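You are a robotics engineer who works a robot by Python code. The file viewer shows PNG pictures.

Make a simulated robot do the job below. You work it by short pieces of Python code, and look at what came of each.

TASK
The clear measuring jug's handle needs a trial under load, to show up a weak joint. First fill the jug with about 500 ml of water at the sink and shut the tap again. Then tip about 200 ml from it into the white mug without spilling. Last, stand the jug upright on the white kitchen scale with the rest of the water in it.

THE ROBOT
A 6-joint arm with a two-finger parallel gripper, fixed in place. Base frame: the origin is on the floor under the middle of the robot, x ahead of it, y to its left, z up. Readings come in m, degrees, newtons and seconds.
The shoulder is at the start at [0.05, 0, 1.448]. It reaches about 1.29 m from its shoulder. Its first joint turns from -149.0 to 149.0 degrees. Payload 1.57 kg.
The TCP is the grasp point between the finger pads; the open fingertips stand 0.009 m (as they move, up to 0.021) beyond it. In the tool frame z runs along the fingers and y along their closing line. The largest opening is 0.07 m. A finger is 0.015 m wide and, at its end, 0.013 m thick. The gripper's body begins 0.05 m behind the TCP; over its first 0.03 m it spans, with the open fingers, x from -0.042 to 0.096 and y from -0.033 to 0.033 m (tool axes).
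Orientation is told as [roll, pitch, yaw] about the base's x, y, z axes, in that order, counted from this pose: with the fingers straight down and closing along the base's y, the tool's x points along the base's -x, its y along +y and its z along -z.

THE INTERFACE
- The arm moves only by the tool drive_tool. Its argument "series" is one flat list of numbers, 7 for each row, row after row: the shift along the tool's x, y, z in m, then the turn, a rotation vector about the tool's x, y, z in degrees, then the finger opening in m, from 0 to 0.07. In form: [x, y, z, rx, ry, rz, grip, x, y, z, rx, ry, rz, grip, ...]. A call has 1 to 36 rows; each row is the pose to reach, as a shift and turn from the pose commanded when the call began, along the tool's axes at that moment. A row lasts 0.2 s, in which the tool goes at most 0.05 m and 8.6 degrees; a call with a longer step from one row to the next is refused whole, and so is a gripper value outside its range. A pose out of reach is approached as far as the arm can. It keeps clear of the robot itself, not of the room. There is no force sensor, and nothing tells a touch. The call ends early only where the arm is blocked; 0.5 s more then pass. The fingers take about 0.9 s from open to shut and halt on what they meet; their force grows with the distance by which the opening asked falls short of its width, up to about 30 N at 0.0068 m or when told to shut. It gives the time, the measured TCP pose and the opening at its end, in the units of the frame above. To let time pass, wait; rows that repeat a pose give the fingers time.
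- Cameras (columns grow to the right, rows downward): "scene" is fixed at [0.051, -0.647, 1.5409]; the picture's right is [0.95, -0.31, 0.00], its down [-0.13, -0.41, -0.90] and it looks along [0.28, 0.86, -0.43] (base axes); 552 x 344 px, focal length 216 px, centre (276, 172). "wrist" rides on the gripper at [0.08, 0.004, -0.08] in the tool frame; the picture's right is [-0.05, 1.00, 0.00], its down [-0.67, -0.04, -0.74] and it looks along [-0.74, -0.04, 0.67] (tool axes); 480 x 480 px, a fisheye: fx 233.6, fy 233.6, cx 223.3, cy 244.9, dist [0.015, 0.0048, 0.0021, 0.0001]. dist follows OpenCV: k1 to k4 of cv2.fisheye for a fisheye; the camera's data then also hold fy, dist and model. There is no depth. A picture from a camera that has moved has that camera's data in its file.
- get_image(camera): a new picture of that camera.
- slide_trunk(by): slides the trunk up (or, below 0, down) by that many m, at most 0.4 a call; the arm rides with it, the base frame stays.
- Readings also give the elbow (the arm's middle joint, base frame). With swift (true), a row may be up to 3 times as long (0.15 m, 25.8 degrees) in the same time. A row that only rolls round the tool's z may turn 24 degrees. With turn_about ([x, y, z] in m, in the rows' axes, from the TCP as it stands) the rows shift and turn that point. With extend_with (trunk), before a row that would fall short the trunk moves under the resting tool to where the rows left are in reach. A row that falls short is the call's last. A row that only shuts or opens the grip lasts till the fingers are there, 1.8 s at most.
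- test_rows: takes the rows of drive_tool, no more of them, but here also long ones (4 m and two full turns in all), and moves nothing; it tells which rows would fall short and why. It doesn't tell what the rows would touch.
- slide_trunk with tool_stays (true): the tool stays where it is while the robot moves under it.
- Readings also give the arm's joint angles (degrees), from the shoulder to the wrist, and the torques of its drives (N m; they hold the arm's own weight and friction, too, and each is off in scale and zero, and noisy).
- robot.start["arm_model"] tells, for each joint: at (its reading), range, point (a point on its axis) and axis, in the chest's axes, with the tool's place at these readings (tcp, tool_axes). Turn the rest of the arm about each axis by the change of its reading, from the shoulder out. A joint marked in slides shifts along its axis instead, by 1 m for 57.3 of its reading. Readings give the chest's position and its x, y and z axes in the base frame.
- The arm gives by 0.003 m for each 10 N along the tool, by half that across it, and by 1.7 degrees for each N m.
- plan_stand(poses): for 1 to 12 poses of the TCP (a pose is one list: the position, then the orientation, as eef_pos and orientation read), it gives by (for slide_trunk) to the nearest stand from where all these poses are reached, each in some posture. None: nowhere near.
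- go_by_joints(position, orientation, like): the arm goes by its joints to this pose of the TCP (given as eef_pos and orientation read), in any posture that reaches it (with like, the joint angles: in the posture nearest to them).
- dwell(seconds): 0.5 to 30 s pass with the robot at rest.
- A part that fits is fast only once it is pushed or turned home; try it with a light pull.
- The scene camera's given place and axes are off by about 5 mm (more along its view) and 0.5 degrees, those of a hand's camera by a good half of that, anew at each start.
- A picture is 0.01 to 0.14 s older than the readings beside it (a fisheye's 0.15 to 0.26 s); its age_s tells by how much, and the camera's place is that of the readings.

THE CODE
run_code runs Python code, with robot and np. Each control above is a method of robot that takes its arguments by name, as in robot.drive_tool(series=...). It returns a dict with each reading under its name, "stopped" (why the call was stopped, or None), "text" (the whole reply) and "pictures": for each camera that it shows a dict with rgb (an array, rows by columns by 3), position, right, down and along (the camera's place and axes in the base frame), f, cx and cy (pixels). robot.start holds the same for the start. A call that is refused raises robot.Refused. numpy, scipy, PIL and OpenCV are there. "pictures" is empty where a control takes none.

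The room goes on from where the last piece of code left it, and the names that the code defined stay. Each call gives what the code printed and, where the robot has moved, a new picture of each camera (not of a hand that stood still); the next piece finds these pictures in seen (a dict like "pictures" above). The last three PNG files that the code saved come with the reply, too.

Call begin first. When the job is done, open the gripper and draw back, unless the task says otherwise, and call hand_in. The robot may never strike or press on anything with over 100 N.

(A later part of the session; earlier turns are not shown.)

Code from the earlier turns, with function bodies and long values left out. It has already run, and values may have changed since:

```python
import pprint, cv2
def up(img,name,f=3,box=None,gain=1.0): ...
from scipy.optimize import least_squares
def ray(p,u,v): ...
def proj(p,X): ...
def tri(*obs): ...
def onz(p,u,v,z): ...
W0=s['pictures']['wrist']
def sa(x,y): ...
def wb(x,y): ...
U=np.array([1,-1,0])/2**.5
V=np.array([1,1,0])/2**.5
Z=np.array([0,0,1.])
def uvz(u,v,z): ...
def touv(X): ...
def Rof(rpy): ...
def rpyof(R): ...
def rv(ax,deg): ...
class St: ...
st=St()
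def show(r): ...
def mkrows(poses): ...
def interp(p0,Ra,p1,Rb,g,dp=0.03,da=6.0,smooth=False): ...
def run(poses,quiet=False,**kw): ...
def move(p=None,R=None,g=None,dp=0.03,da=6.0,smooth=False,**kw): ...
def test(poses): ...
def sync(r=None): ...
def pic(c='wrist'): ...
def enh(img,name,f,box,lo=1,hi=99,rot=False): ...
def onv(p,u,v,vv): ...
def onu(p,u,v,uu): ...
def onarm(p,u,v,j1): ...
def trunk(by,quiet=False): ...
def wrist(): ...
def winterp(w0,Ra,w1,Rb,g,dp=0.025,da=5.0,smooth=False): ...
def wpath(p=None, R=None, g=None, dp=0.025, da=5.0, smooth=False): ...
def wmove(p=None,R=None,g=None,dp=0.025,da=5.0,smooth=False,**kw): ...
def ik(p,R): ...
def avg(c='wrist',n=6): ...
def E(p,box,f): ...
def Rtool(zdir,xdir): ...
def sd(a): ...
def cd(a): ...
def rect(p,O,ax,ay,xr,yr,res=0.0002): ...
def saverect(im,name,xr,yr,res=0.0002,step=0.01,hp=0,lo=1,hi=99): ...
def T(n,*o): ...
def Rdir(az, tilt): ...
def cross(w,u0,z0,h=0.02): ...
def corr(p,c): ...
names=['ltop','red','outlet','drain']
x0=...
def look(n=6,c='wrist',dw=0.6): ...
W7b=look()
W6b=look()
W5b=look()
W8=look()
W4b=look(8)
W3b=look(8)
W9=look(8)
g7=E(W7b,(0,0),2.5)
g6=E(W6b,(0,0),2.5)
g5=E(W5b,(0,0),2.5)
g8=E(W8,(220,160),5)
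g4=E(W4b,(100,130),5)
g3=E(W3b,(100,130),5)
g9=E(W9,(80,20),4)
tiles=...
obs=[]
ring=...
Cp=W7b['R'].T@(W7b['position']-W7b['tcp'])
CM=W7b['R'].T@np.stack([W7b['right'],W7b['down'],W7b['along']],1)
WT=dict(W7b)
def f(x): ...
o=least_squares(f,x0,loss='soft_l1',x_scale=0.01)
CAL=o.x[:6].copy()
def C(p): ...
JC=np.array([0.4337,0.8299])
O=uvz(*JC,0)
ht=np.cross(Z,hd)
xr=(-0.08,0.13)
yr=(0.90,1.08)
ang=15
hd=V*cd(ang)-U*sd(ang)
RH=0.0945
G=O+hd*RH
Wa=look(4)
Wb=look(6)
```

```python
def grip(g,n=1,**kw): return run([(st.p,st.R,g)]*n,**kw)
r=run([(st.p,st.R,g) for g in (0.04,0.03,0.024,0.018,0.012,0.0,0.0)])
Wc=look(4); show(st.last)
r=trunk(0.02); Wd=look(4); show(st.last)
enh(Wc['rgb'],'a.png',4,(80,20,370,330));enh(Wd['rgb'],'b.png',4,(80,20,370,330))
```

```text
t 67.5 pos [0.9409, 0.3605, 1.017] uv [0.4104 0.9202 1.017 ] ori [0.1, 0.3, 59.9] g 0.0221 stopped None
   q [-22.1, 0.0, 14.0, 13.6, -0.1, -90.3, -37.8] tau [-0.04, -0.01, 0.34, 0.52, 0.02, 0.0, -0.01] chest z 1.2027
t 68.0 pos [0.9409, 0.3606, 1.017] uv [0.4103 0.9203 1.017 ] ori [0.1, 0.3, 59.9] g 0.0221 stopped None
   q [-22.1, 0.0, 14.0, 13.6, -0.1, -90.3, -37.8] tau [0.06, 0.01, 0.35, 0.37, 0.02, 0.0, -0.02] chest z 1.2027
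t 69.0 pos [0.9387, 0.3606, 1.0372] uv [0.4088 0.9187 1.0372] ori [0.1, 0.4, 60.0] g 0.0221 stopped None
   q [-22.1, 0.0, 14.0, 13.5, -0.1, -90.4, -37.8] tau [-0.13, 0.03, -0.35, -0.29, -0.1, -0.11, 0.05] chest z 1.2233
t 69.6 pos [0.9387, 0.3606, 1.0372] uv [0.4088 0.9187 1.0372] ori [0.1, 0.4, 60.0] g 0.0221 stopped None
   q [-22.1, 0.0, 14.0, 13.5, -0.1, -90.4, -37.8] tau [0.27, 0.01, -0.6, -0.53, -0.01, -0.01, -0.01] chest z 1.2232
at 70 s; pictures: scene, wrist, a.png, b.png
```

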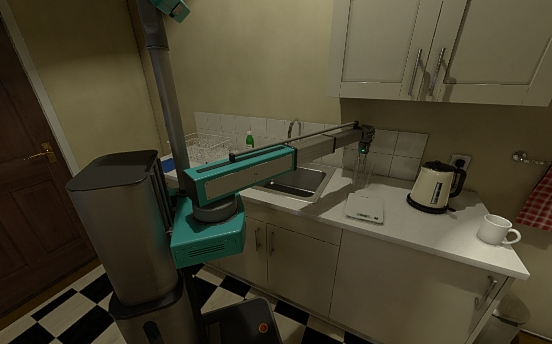

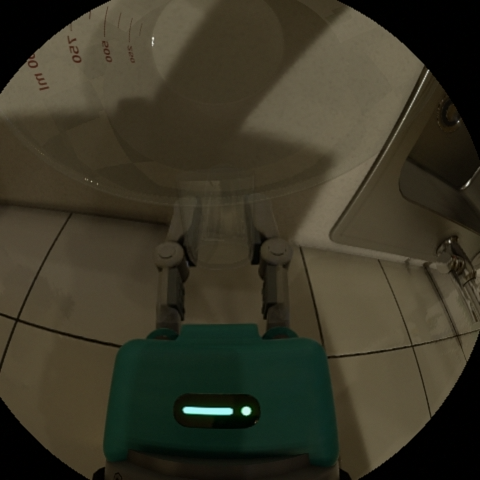

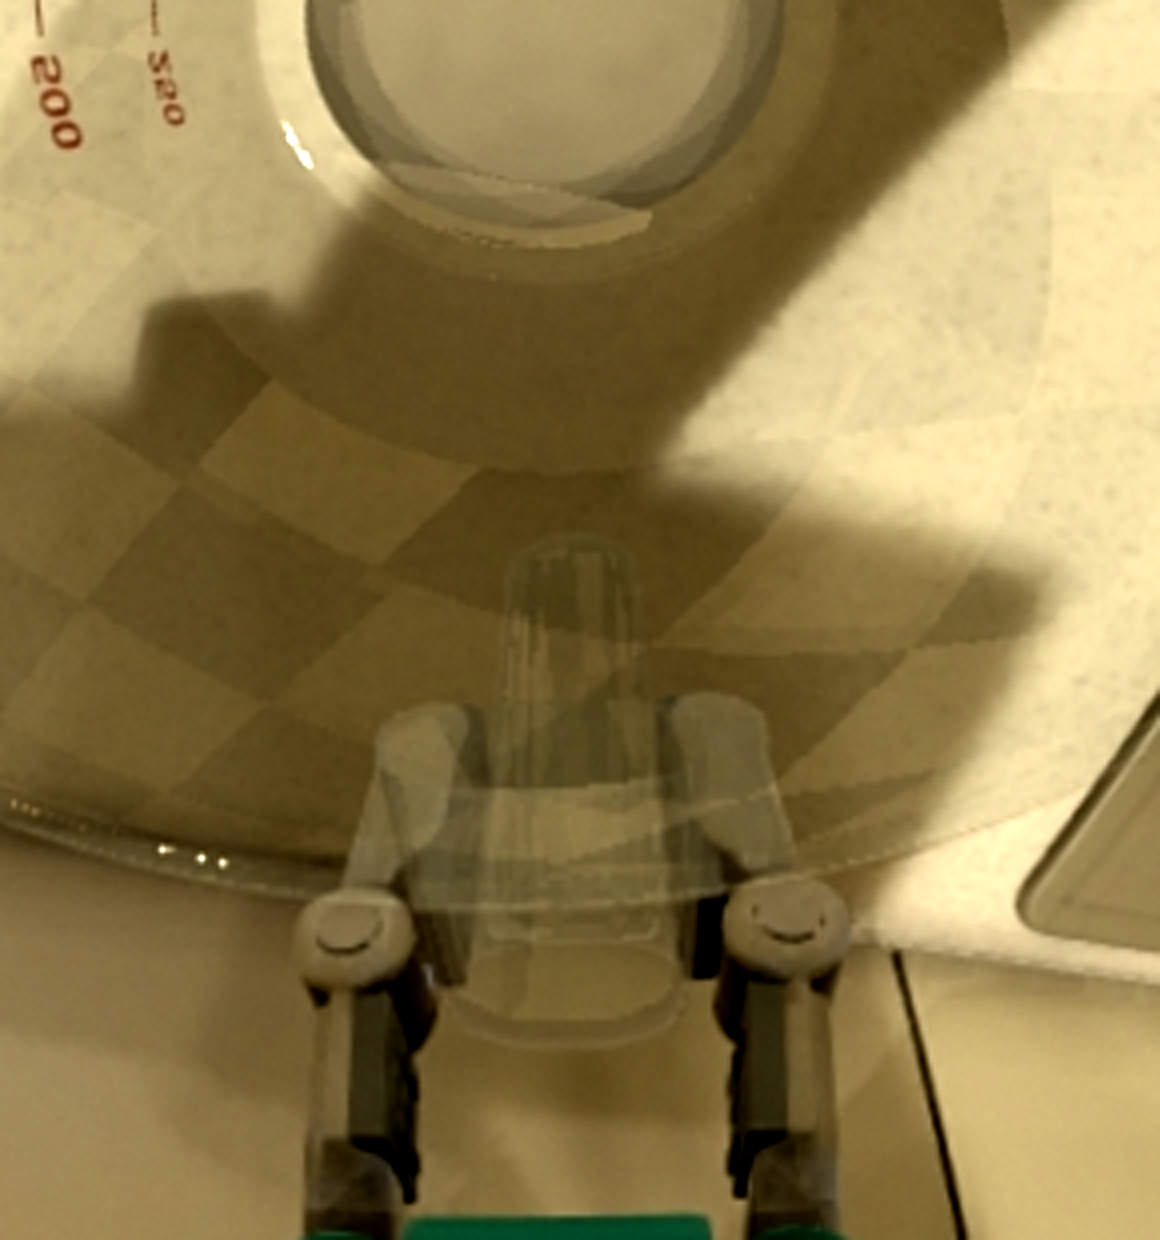

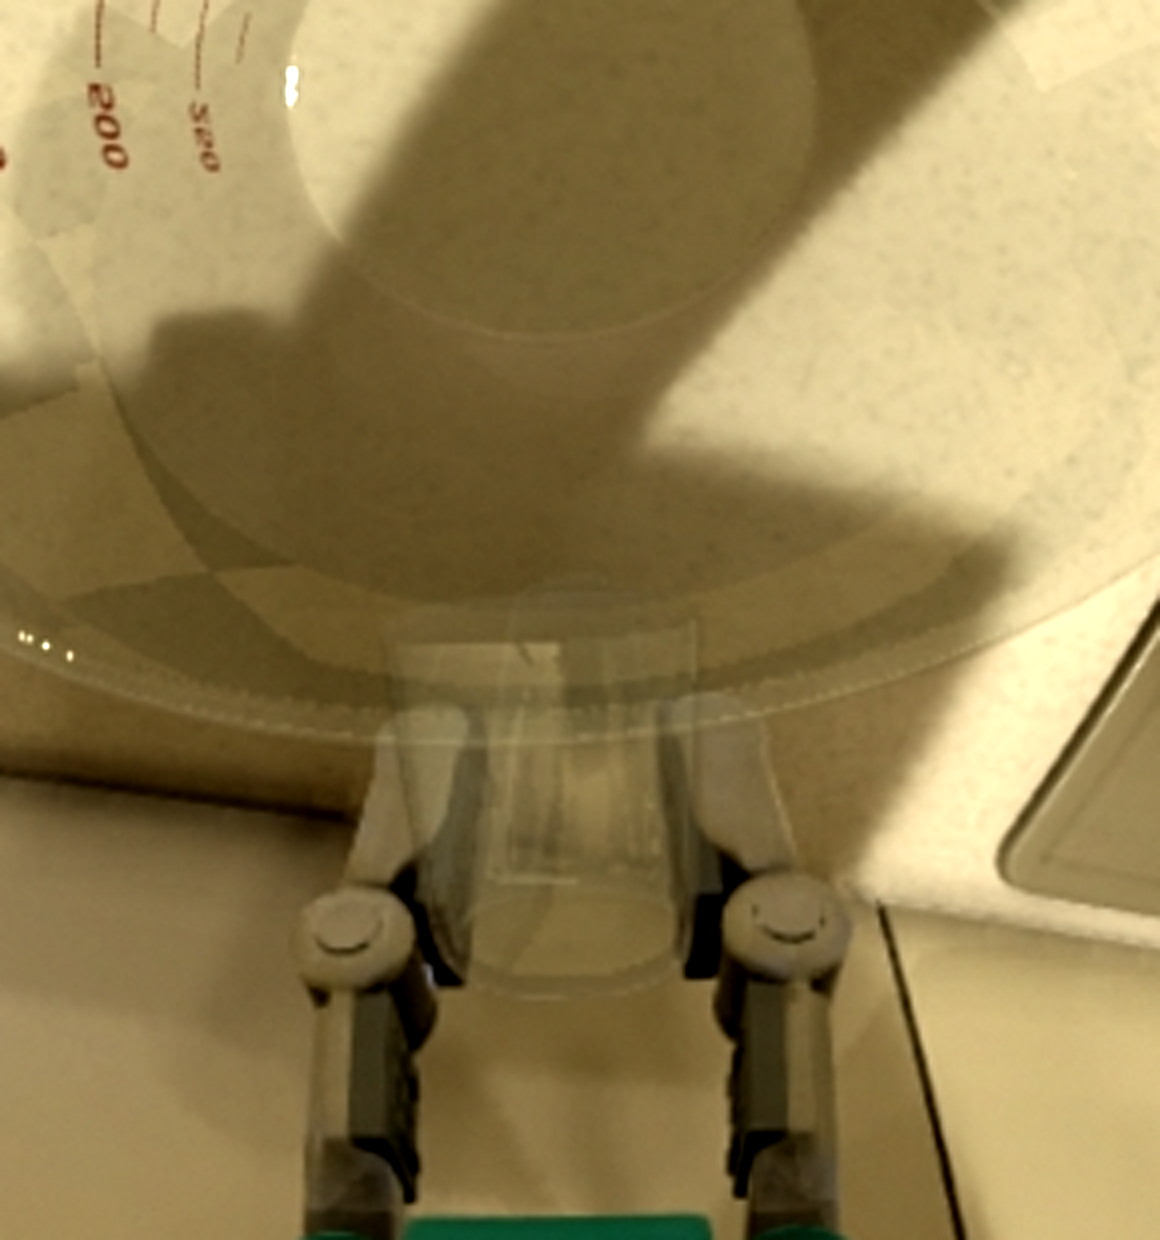

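```python
def tq(n=6):
    a=[]
    for i in range(n):
        r=robot.dwell(seconds=0.5); st.last=r; a.append(r['joint torques']+r['orientation'])
    a=np.array(a); return a.mean(0),a.std(0)
print(tq())
Wd2=look(4)
r=trunk(0.008); We=look(4); show(st.last)
print(tq())
Se=avg('scene',6)
enh(Wd2['rgb'],'a.png',4,(80,20,370,330));enh(We['rgb'],'b.png',4,(80,20,370,330));enh(Se['rgb'],'c.png',12,(335,125,395,200))
```

```text
(array([ 0.23  ,  0.0017, -0.27  , -0.2283, -0.0117, -0.0217,  0.0017,  0.1   ,  0.3333, 60.    ]), array([0.081 , 0.0146, 0.2188, 0.1381, 0.009 , 0.0219, 0.0037, 0.    , 0.0471, 0.    ]))
t 73.9 pos [0.9412, 0.3604, 1.045] uv [0.4107 0.9204 1.045 ] ori [0.1, 0.0, 59.8] g 0.0221 stopped None
   q [-22.0, 0.0, 14.0, 13.5, 0.1, -90.1, -37.9] tau [-0.26, 0.04, 0.04, 0.04, -0.13, -0.23, 0.04] chest z 1.2317
t 74.5 pos [0.9412, 0.3606, 1.0447] uv [0.4105 0.9205 1.0447] ori [0.1, 0.1, 59.8] g 0.0221 stopped None
   q [-22.1, 0.0, 14.0, 13.6, -0.1, -90.3, -37.8] tau [0.1, 0.0, -0.26, -0.34, -0.04, -0.11, 0.0] chest z 1.2314
(array([ 0.155 ,  0.0117, -0.5183, -0.29  , -0.035 , -0.0767,  0.0033,  0.1   ,  0.1   , 59.8   ]), array([0.0624, 0.0069, 0.1293, 0.2153, 0.0096, 0.017 , 0.0047, 0.    , 0.    , 0.    ]))
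at 78 s; pictures: scene, wrist, a.png, b.png, c.png
```

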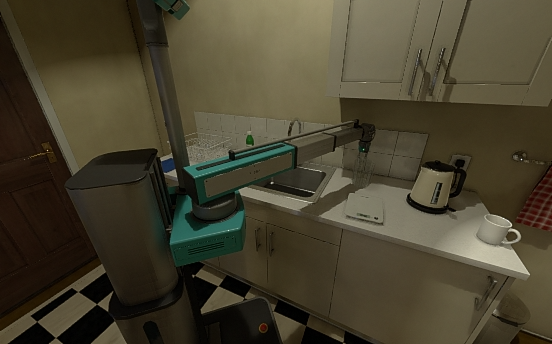

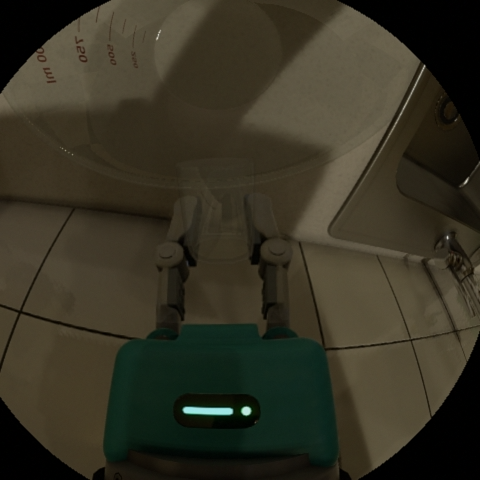

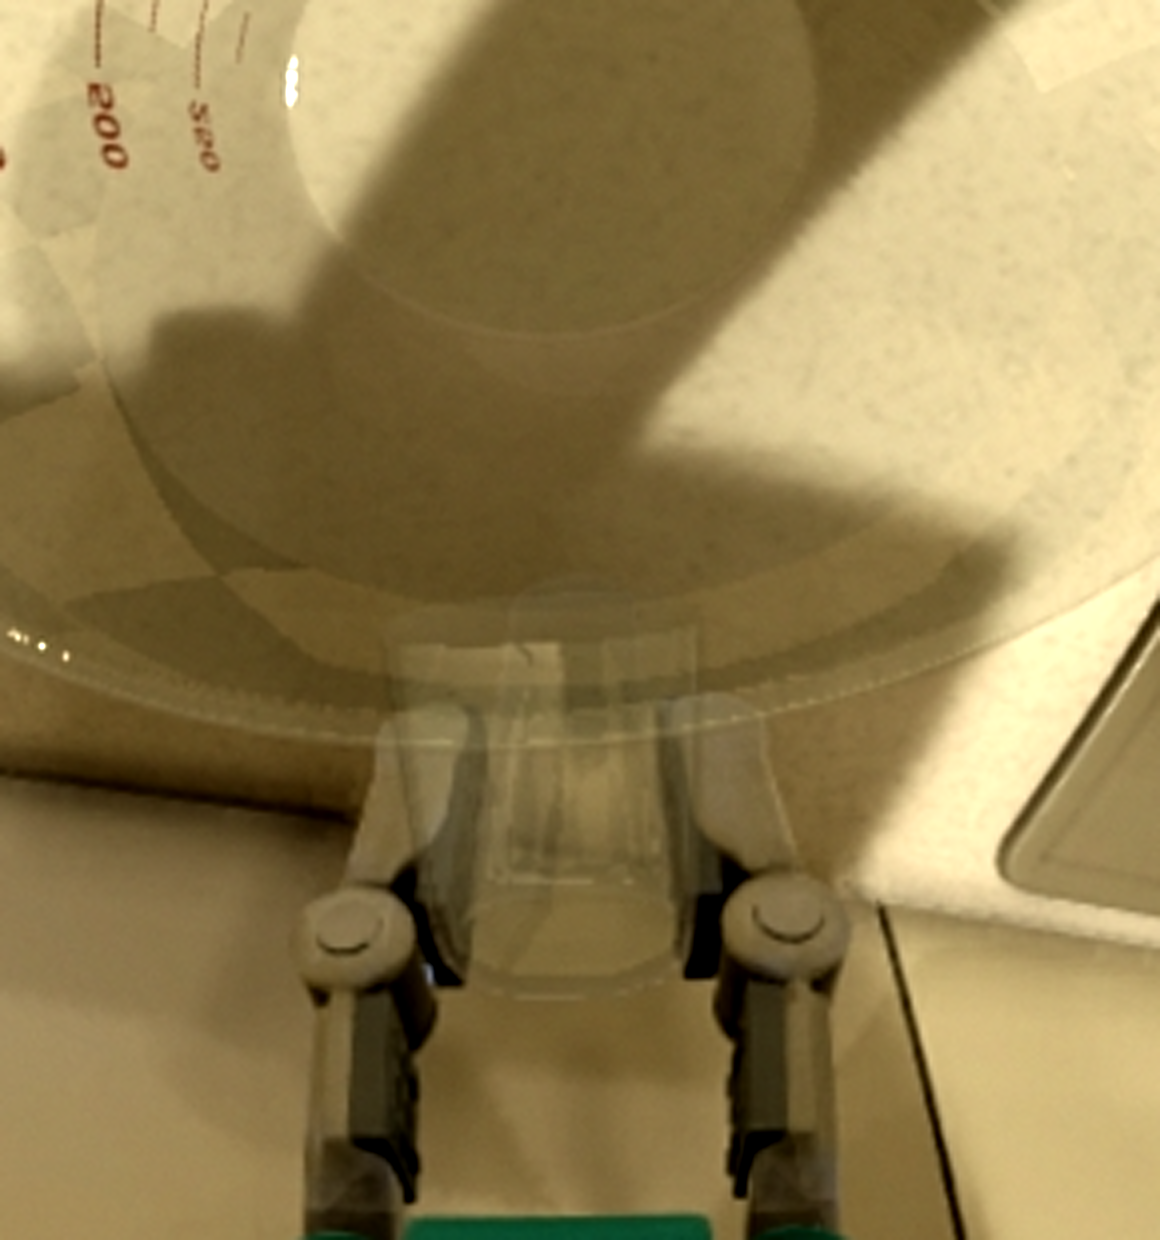

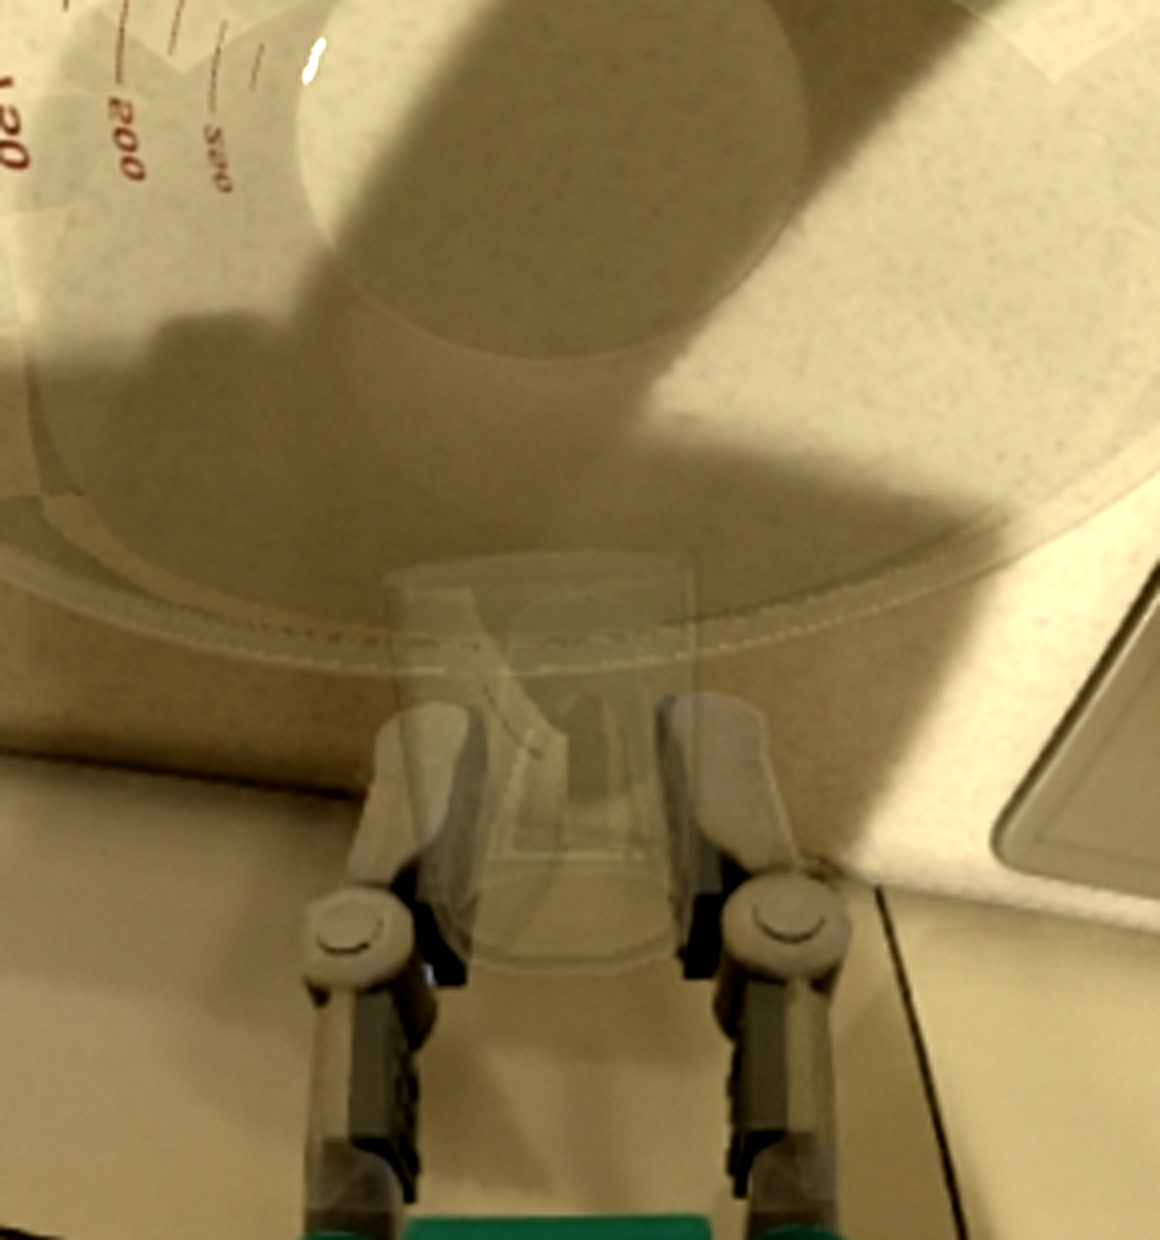

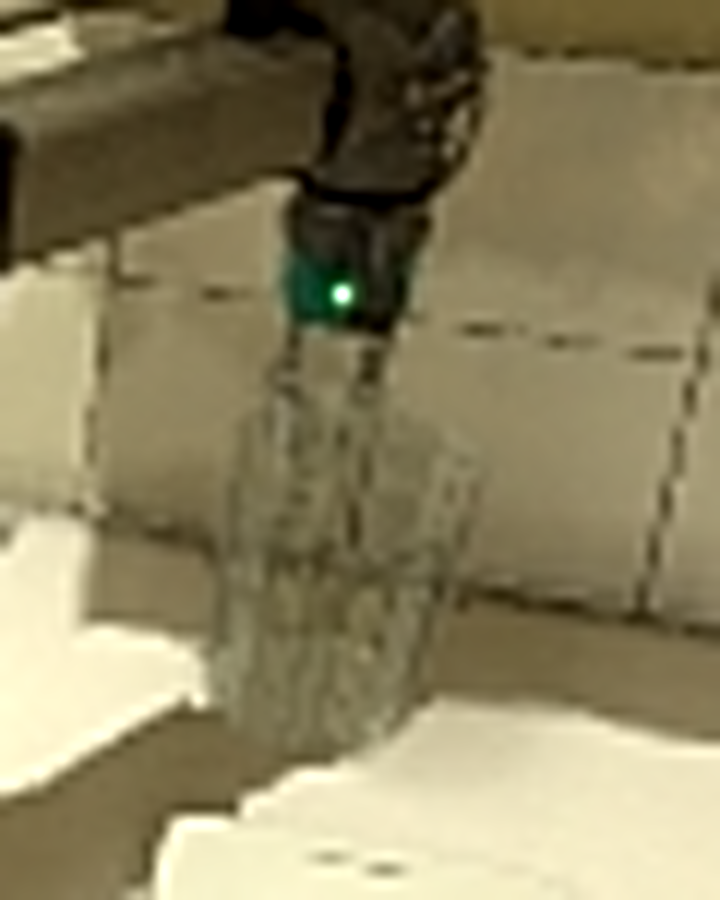

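```python
WTc=corr(WT,CAL)
def px(x,y): return np.array([80+(x+.5)/4-.5,20+(y+.5)/4-.5])
def tool_from_jug(r,t,z): # first grasp: tool x toward jug centre
    X=O+hd*r+np.cross(Z,hd)*t+Z*z
    return Wc['R'].T@(X-Wc['tcp'])
def on_plane(pxy,n,d0):
    oo,d=ray(WTc,*pxy); return oo+d*(d0-oo@n)/(d@n)
def on_cyl(pxy):
    oo,d=ray(WTc,*pxy); c=tool_from_jug(0,0,0.91)
    from scipy.optimize import brentq
    t=brentq(lambda t:np.hypot(*(oo+d*t-c)[:2])-(0.049+(c[2]-(oo+d*t)[2])/0.147*0.011),0.0,0.4); return oo+d*t
zt=lambda z:1.017-z
P=[on_plane(px(540,905),Z,zt(1.057)),on_plane(px(545,248),Z,zt(0.912)),on_plane(px(570,533),Z,zt(0.94)),on_cyl(px(55,100)),on_cyl(px(165,88))]
print(np.array(P))
for nm,Q in [('d',[(540,742),(548,340),(565,575),(107,128),(203,137)]),('e',[(530,672),(550,358),(565,590),(125,137),(217,158)])]:
    def f(x):
        Rr=rv([0,1,0],x[0]); return np.concatenate([(proj(WTc,Rr@p+np.array([x[1],0,x[2]]))[0]-px(*q))*(np.array([0.2,1]) if i<3 else 1) for i,(p,q) in enumerate(zip(P,Q))])
    o=least_squares(f,[0,0,0],x_scale=[1,.001,.001]); Rr=rv([0,1,0],o.x[0])[np.ix_([0,2],[0,2])]
    print(nm,o.x,'pivot',np.linalg.solve(np.eye(2)-Rr,o.x[1:]),np.round(o.fun,1))
```

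```text
[[ 0.0344  0.0004 -0.04  ]
 [ 0.0491 -0.0028  0.105 ]
 [ 0.002  -0.0005  0.077 ]
 [ 0.0875 -0.0536  0.0356]
 [ 0.0873 -0.0515  0.0642]]
d [-9.5755  0.0025 -0.0015] pivot [0.0103 0.0142] [-0.5 -0.2  0.1 -4.7  0.4  3.4  0.3  0.   0.6  1.4]
e [-12.6357   0.0035  -0.0006] pivot [0.0045 0.0153] [-0.  -0.2  0.1 -3.9  0.4  3.2  0.5  0.2  0.5  0.5]
at 78 s; pictures: none, as the robot has not moved
```

```python
for i in range(4):
    wmove(st.p+hd*0.005,dp=0.003,quiet=True)
    r=trunk(-0.0065,quiet=True)
    print(touv(r['eef_pos']),r['orientation'],r['joint torques'])
Wf=look(4); show(st.last)
enh(Wf['rgb'],'a.png',4,(80,20,370,330))
```

```text
[0.4084 0.925  1.0387] [0.1, 0.4, 59.9] [0.28, -0.01, -0.48, -0.29, 0.09, 0.15, -0.03]
[0.4073 0.9313 1.0315] [0.1, 0.4, 60.0] [0.31, 0.0, -0.55, -0.4, 0.08, 0.14, -0.04]
[0.4052 0.9348 1.0254] [0.1, 0.4, 60.0] [0.33, -0.01, -0.57, -0.43, 0.1, 0.18, -0.03]
[0.4046 0.9399 1.0191] [0.2, 0.4, 60.0] [0.47, 0.0, -0.6, -0.49, 0.08, 0.19, -0.04]
t 83.3 pos [0.9505, 0.3783, 1.0195] uv [0.4046 0.9396 1.0195] ori [0.3, 0.2, 59.9] g 0.0221 stopped None
   q [-22.8, 0.0, 14.5, 14.0, 0.0, -90.3, -37.1] tau [0.04, 0.04, 0.23, -0.09, -0.03, -0.04, 0.02] chest z 1.2058
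at 83 s; pictures: scene, wrist, a.png
```

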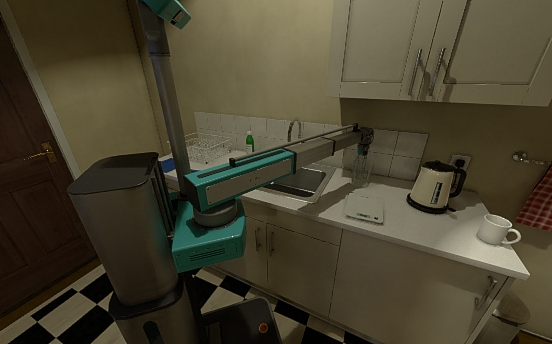

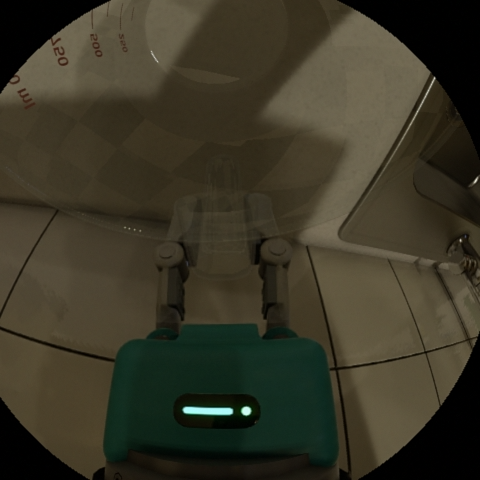

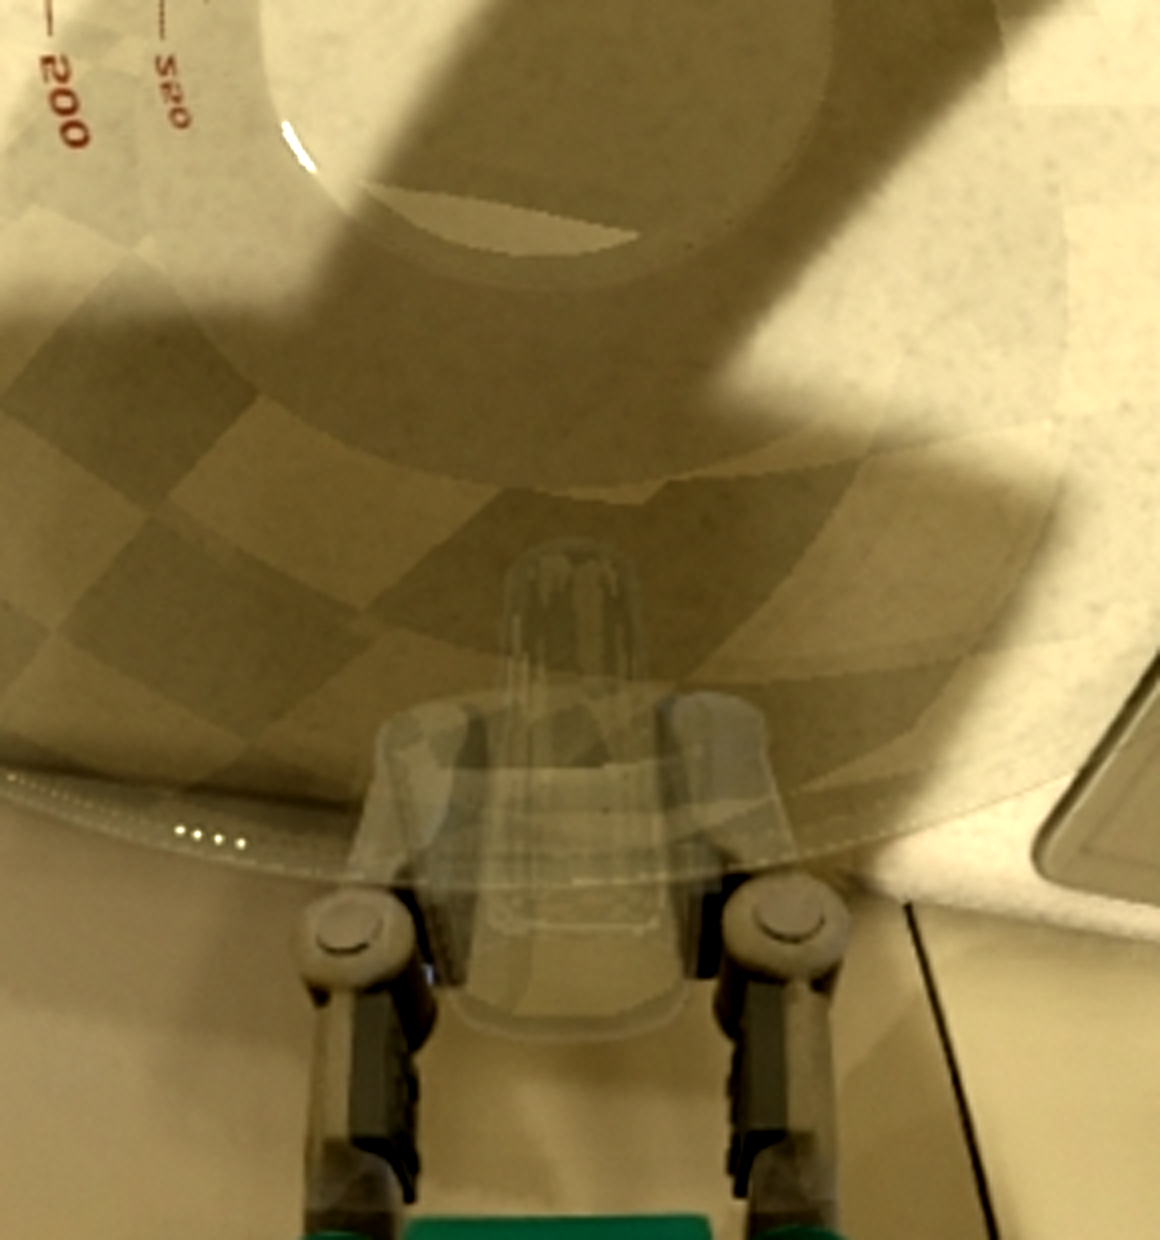

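```python
cen=st.p-hd*RH
def about(c,ax,deg,n,smooth=True):
    out=[]
    for i in range(1,n+1):
        t=i/n
        if smooth: t=.5-.5*np.cos(np.pi*t)
        Q=rv(ax,deg*t); out.append((c+Q@(st.p-c),Q@st.R,st.g))
    return out
P=about(cen,Z,-75,34); test(P)
r=run(P); Wg=look(4)
r=trunk(-0.001)
r=run([(st.p,st.R,g) for g in (0.018,0.024,0.03,0.04,0.055)])
Wh=look(4)
enh(Wg['rgb'],'a.png',3,(80,0,370,330));enh(Wh['rgb'],'b.png',3,(80,0,370,330))
```

```text
every row is in reach
t 90.2 pos [0.9943, 0.2712, 1.0188] uv [0.5113 0.8948 1.0188] ori [-0.2, 0.3, -14.9] g 0.0221 stopped None
   q [-16.0, 0.0, 14.6, 14.2, 0.0, -90.3, 30.9] tau [-0.11, -0.01, -0.36, 0.15, -0.11, -0.13, -0.02] chest z 1.2038
t 91.3 pos [0.9943, 0.2712, 1.0188] uv [0.5113 0.8948 1.0188] ori [-0.2, 0.2, -14.8] g 0.0221 stopped None
   q [-16.1, 0.0, 14.6, 14.2, 0.0, -90.2, 30.9] tau [0.05, 0.0, -0.19, -0.02, -0.04, -0.13, -0.02] chest z 1.2038
t 93.1 pos [0.9939, 0.2724, 1.017] uv [0.5102 0.8954 1.017 ] ori [0.0, -0.1, -14.9] g 0.055 stopped None
   q [-16.0, 0.0, 14.6, 14.2, -0.1, -89.9, 30.9] tau [0.14, 0.0, -0.15, -0.3, 0.0, -0.01, 0.01] chest z 1.2048
at 94 s; pictures: scene, wrist, a.png, b.png
```

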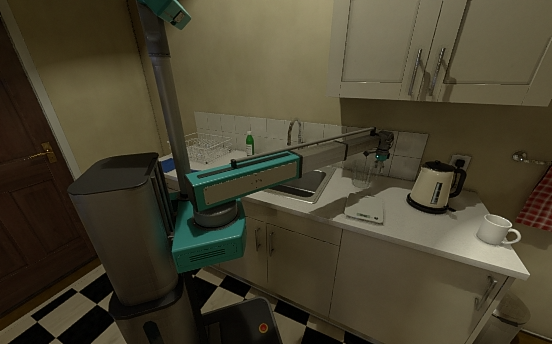

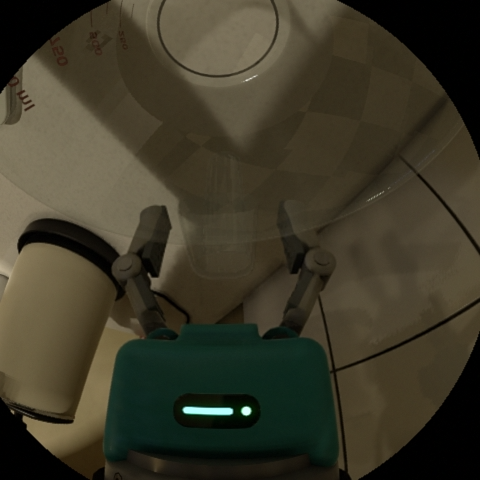

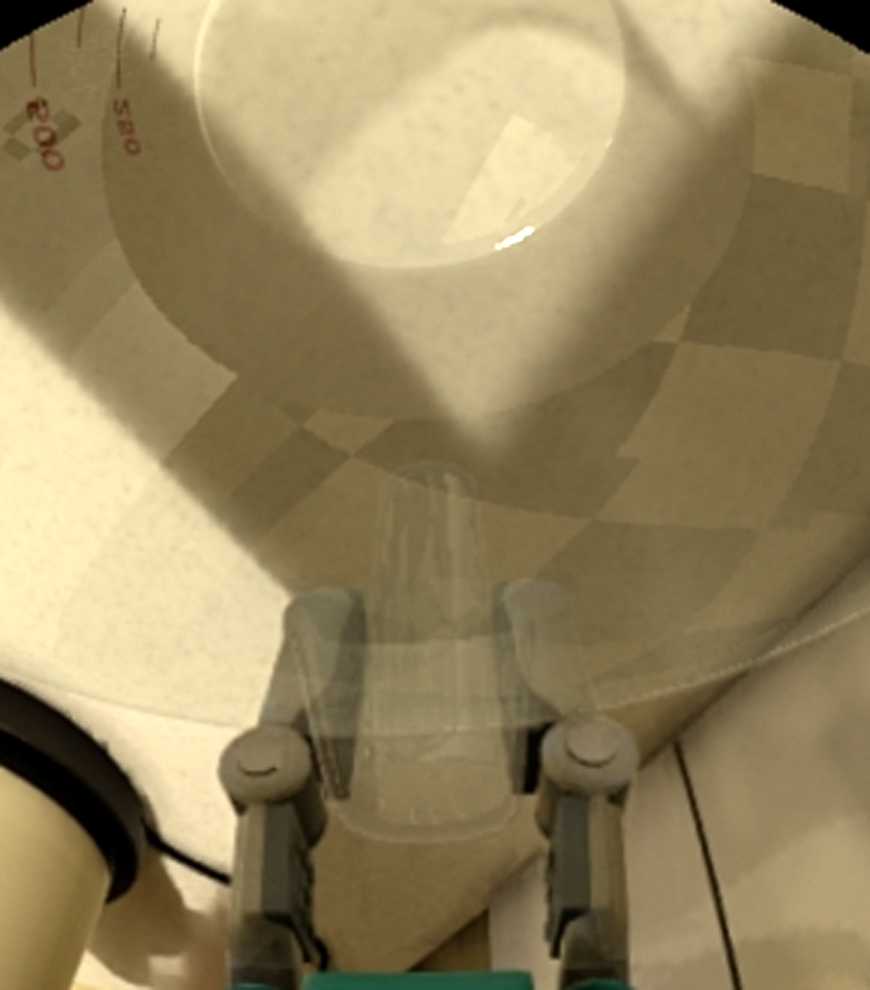

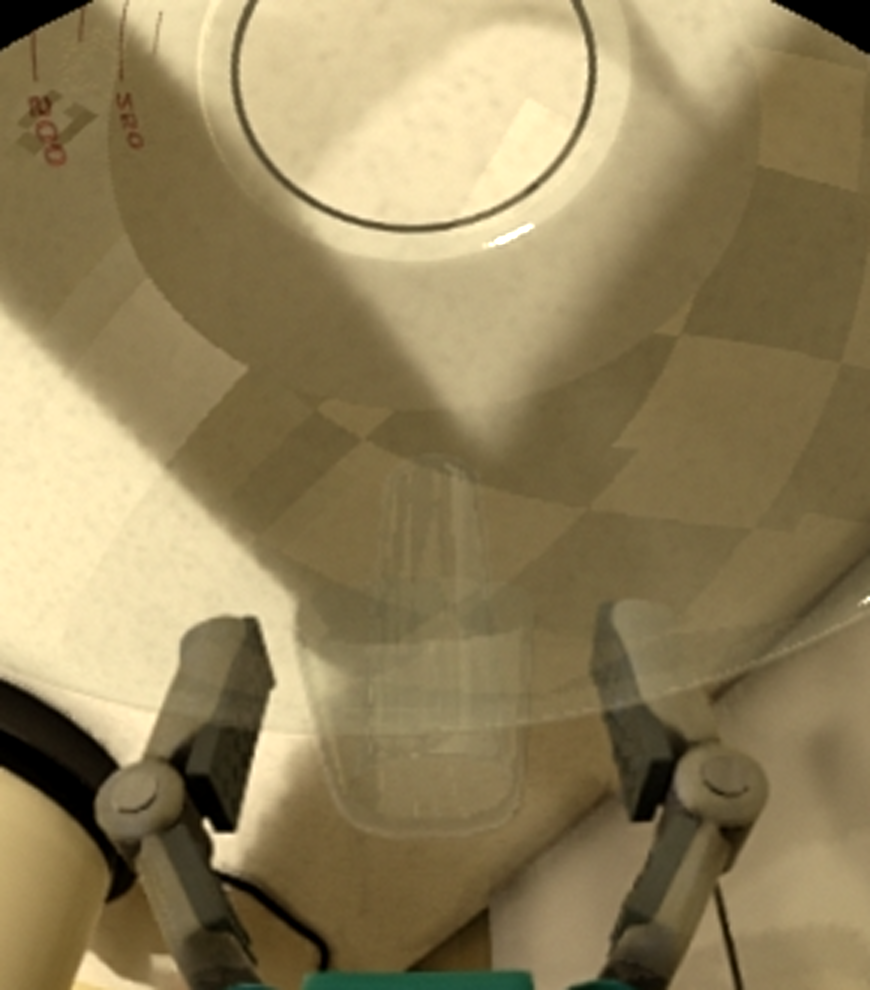

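```python
def ringfit(p,c0,z,rad=0.0407,w=0.006,a0=0,a1=360,ret=False):
    # dark ring fit on plane z
    q=C(p); c=np.array(c0,float); img=p['rgb'].mean(2).astype(np.float32)
    for it in range(3):
        pts=[]
        for a in np.arange(a0,a1,6):
            rs=np.arange(rad-w,rad+w,0.0002)
            X=np.array([uvz(c[0]+r*cd(a),c[1]+r*sd(a),z) for r in rs]); m=proj(q,X).astype(np.float32)
            if m.min()<3 or m.max()>476: continue
            v=cv2.remap(img,m[:,0][None],m[:,1][None],cv2.INTER_LINEAR)[0]
            from scipy.ndimage import gaussian_filter1d as g1
            d=g1(v,1.5)-g1(v,8); i=np.argmin(d)
            if d[i]<-2 and 2<i<len(rs)-3: pts.append(touv(X[i])[:2])
        pts=np.array(pts)
        o=least_squares(lambda x:np.linalg.norm(pts-x[:2],axis=1)-x[2],[*c,rad],loss='soft_l1',f_scale=0.0005); c=o.x[:2]
    return o.x,len(pts),np.std(o.fun)
print(ringfit(Wh,(0.429,0.848),0.912))
r=trunk(0.095); Wi=look(6)
print(ringfit(Wi,(0.429,0.848),0.912))
def symm(l,r_,ys):
    out=[]
    for pxy,sg in ((l,-1),(r_,1)):
        oo,d=ray(WTc,*pxy); out.append(oo+d*(sg*ys-oo[1])/d[1])
    return np.mean(np.abs(out)*0+np.array(out)*[1,0,1],0)
for off in (0.005,0.007,0.009,0.011):
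    print(off,symm((262/2.5,690/2.5),(858/2.5,676/2.5),0.0346+off),symm(px(349,932),px(790,917),0.011+off))
hd2=np.array([cd(-15),sd(-15),0]);c_,_,_=ringfit(Wi,(0.429,0.848),0.912);O2=uvz(c_[0],c_[1],0)
xr=(-0.03,0.13);yr=(-0.07,0.07)
saverect(rect(C(Wi),O2+Z*1.046,hd2,np.cross(Z,hd2),xr,yr),'a.png',xr,yr,hp=25)
```

```text
(array([0.4306, 0.8485, 0.0401]), 38, np.float64(4.4326537085591925e-05))
t 95.4 pos [0.9934, 0.2719, 1.1129] uv [0.5102 0.8947 1.1129] ori [0.0, -0.1, -14.9] g 0.055 stopped None
   q [-16.1, 0.0, 14.6, 14.2, -0.1, -89.9, 30.9] tau [-0.16, 0.02, -0.17, 0.06, 0.01, -0.06, 0.0] chest z 1.2985
(array([0.4301, 0.8472, 0.0402]), 44, np.float64(0.00011588935494818101))
0.005 [ 0.0174  0.     -0.0371] [ 0.0265  0.     -0.0349]
0.007 [ 0.0144  0.     -0.0351] [ 0.0199  0.     -0.0293]
0.009 [ 0.0114  0.     -0.033 ] [ 0.0133  0.     -0.0237]
0.011 [ 0.0084  0.     -0.031 ] [ 0.0067  0.     -0.0181]
at 96 s; pictures: scene, wrist, a.png
```

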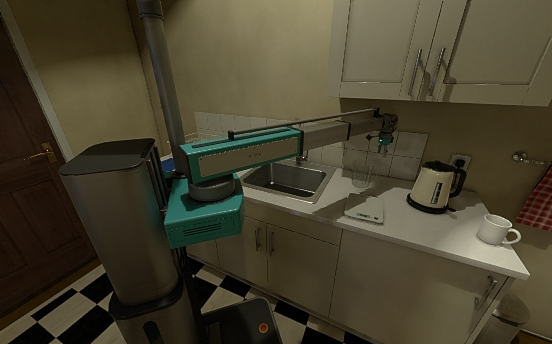

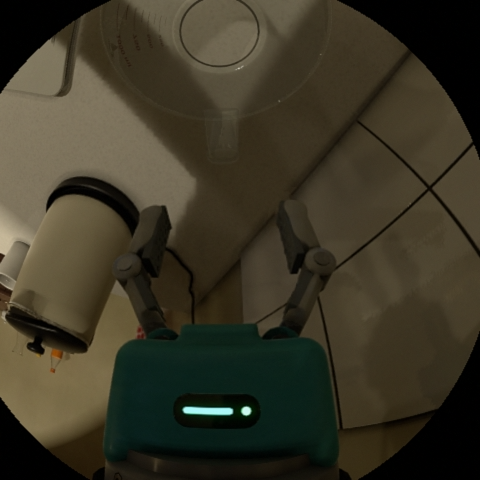

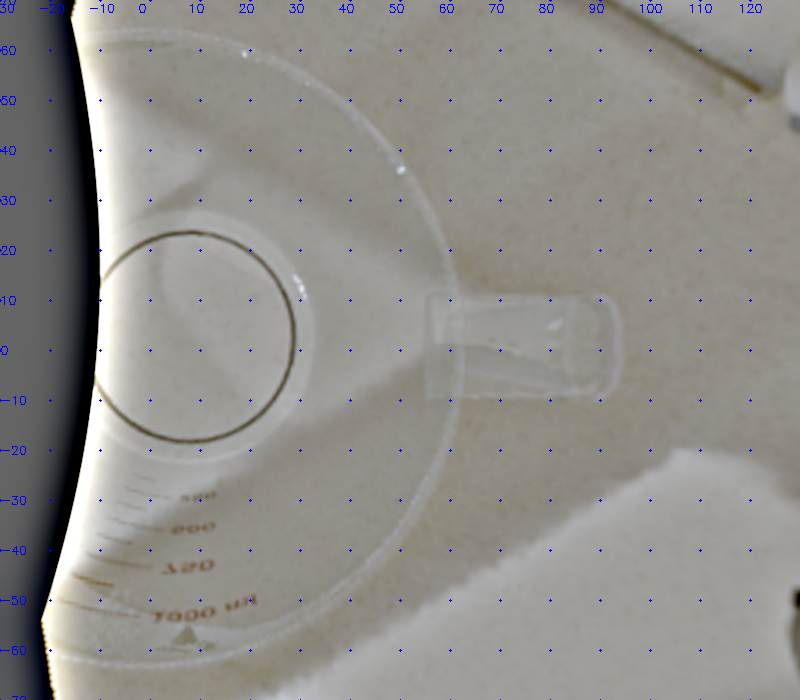

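```python
O2=uvz(0.4304,0.8478,0); haz=-14.5
hd2=np.array([cd(haz),sd(haz),0]); head=np.cross(Z,hd2)
ALPHA=37
G2=O2+hd2*RH; Rg=Rdir(haz+90,ALPHA)
print(ik(G2+Z*1.004,Rg))
r=wmove(G2-head*0.05,Rg,0.028,smooth=True)
r=trunk(1.06-st.p[2])
r=trunk(1.004-st.p[2])
Wj=look(8); show(st.last)
enh(Wj['rgb'],'a.png',4,(130,100,420,350))
xr=(-0.08,0.13);yr=(0.90,1.08)
saverect(rect(C(Wj),O2,hd2,Z,xr,yr),'b.png',xr,yr,hp=25)
```

```text
[array([-10.152,   0.932,  34.406, -75.462, -69.871,   1.153]), array([ -10.152,    0.932, -145.594,   75.462,  110.129,    1.153])]
t 102.5 pos [0.982, 0.222, 1.15] uv [0.5374 0.8514 1.15  ] ori [0.2, -37.0, 75.2] g 0.0281 stopped None
   q [-7.2, 0.0, 12.6, 12.1, 34.9, -77.2, -72.2] tau [-0.42, -0.01, 0.18, 0.24, 0.52, 0.3, 0.06] chest z 1.2985
t 103.9 pos [0.9823, 0.2218, 1.0565] uv [0.5378 0.8514 1.0565] ori [0.2, -37.0, 75.2] g 0.0281 stopped None
   q [-7.2, 0.0, 12.6, 12.1, 35.1, -77.2, -72.2] tau [0.13, 0.03, -0.03, -0.35, 0.62, 0.35, -0.04] chest z 1.205
t 105.1 pos [0.9822, 0.2209, 1.002] uv [0.5383 0.8507 1.002 ] ori [0.2, -37.0, 75.2] g 0.0281 stopped None
   q [-7.1, 0.0, 12.6, 12.1, 35.0, -77.2, -72.2] tau [-0.07, -0.02, 0.37, -0.11, 0.46, 0.25, 0.03] chest z 1.1504
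t 105.7 pos [0.9823, 0.221, 1.0019] uv [0.5383 0.8509 1.0019] ori [0.2, -37.0, 75.2] g 0.0281 stopped None
   q [-7.1, 0.0, 12.6, 12.1, 35.0, -77.2, -72.2] tau [-0.09, 0.01, 0.0, 0.05, 0.54, 0.29, 0.01] chest z 1.1505
at 106 s; pictures: scene, wrist, a.png, b.png
```

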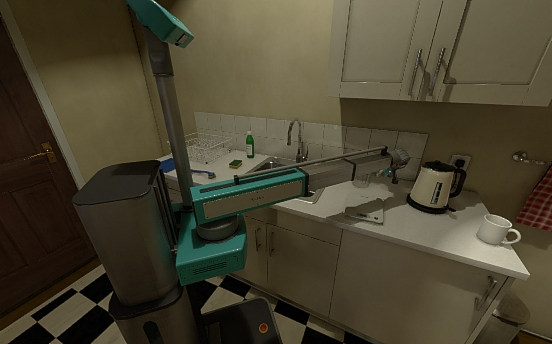

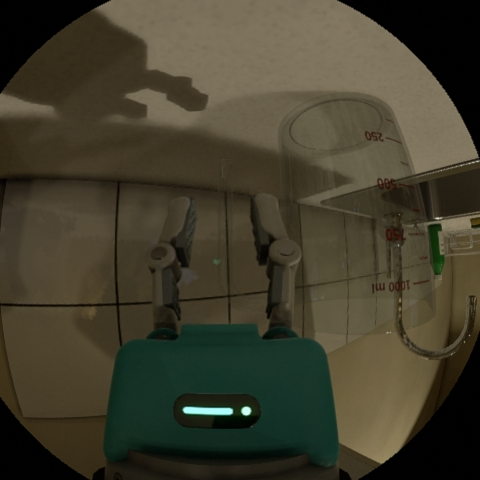

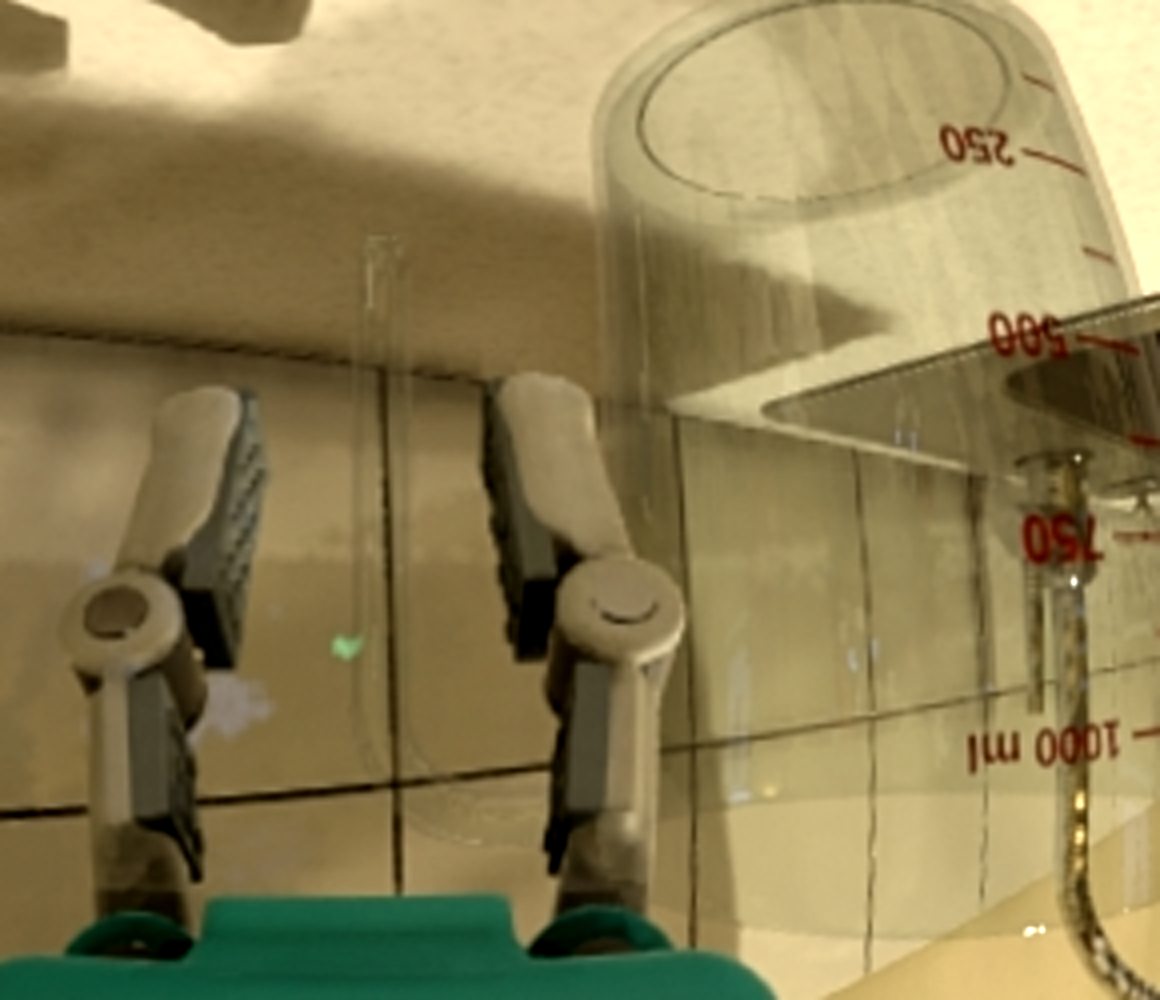

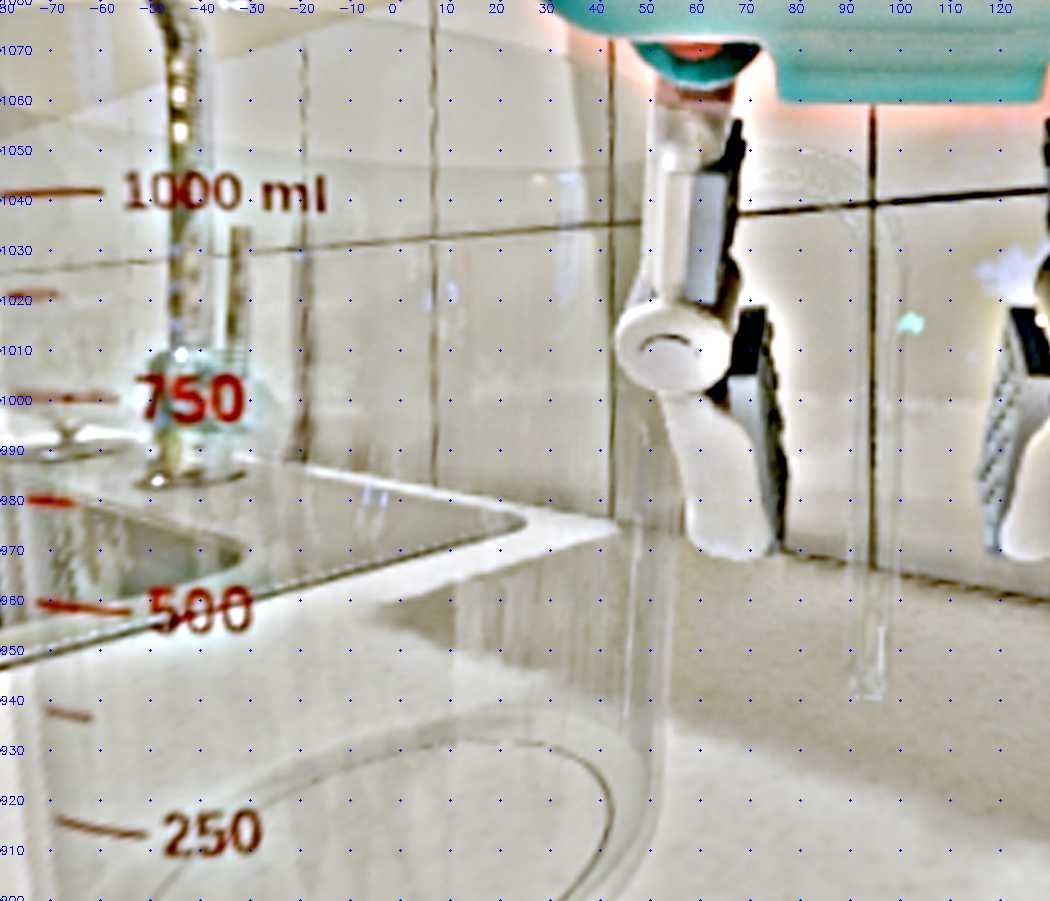

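```python
RH=0.0958; G2=O2+hd2*RH
r=trunk(0.002)
r=wmove(G2-head*0.02,dp=0.008,smooth=True); Wk=look(4)
r=wmove(G2,dp=0.005,smooth=True); Wl=look(8); show(st.last); print(touv(G2))
print(ringfit(Wk,(0.43,0.848),0.912),ringfit(Wl,(0.43,0.848),0.912))
enh(Wl['rgb'],'a.png',4,(130,60,440,350))
saverect(rect(C(Wl),O2,hd2,Z,xr,yr),'b.png',xr,yr,hp=25)
Sl=avg('scene',6);enh(Sl['rgb'],'c.png',12,(335,135,420,200))
```

```text
t 106.5 pos [0.9819, 0.2226, 1.0051] uv [0.5369 0.8517 1.0051] ori [0.2, -36.9, 75.3] g 0.0281 stopped None
   q [-7.2, 0.0, 12.5, 12.1, 35.0, -77.2, -72.2] tau [-0.08, -0.02, 0.13, 0.32, 0.53, 0.33, 0.02] chest z 1.1535
t 108.2 pos [0.9907, 0.2516, 1.0054] uv [0.5226 0.8784 1.0054] ori [0.2, -36.8, 75.2] g 0.0281 stopped None
   q [-8.9, 0.0, 12.9, 12.5, 34.5, -76.3, -70.7] tau [-0.32, -0.02, 0.21, 0.21, 0.58, 0.38, 0.02] chest z 1.1534
t 110.3 pos [0.9969, 0.2699, 1.0035] uv [0.5141 0.8958 1.0035] ori [0.2, -36.8, 75.2] g 0.0281 stopped None
   q [-10.0, 0.0, 13.2, 12.8, 34.3, -75.6, -69.7] tau [-0.15, 0.01, -0.33, -0.16, 0.51, 0.37, 0.03] chest z 1.1534
t 110.9 pos [0.9968, 0.2699, 1.0035] uv [0.514  0.8957 1.0035] ori [0.2, -36.8, 75.2] g 0.0281 stopped None
   q [-10.0, 0.0, 13.2, 12.8, 34.3, -75.6, -69.7] tau [0.04, -0.01, -0.07, -0.07, 0.51, 0.31, 0.01] chest z 1.1534
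[0.5129 0.8964 0.    ]
(array([0.432 , 0.8471, 0.0394]), 54, np.float64(0.00044713077904965374)) (array([0.431 , 0.8472, 0.0397]), 57, np.float64(0.0015909460408693693))
at 111 s; pictures: scene, wrist, a.png, b.png, c.png
```

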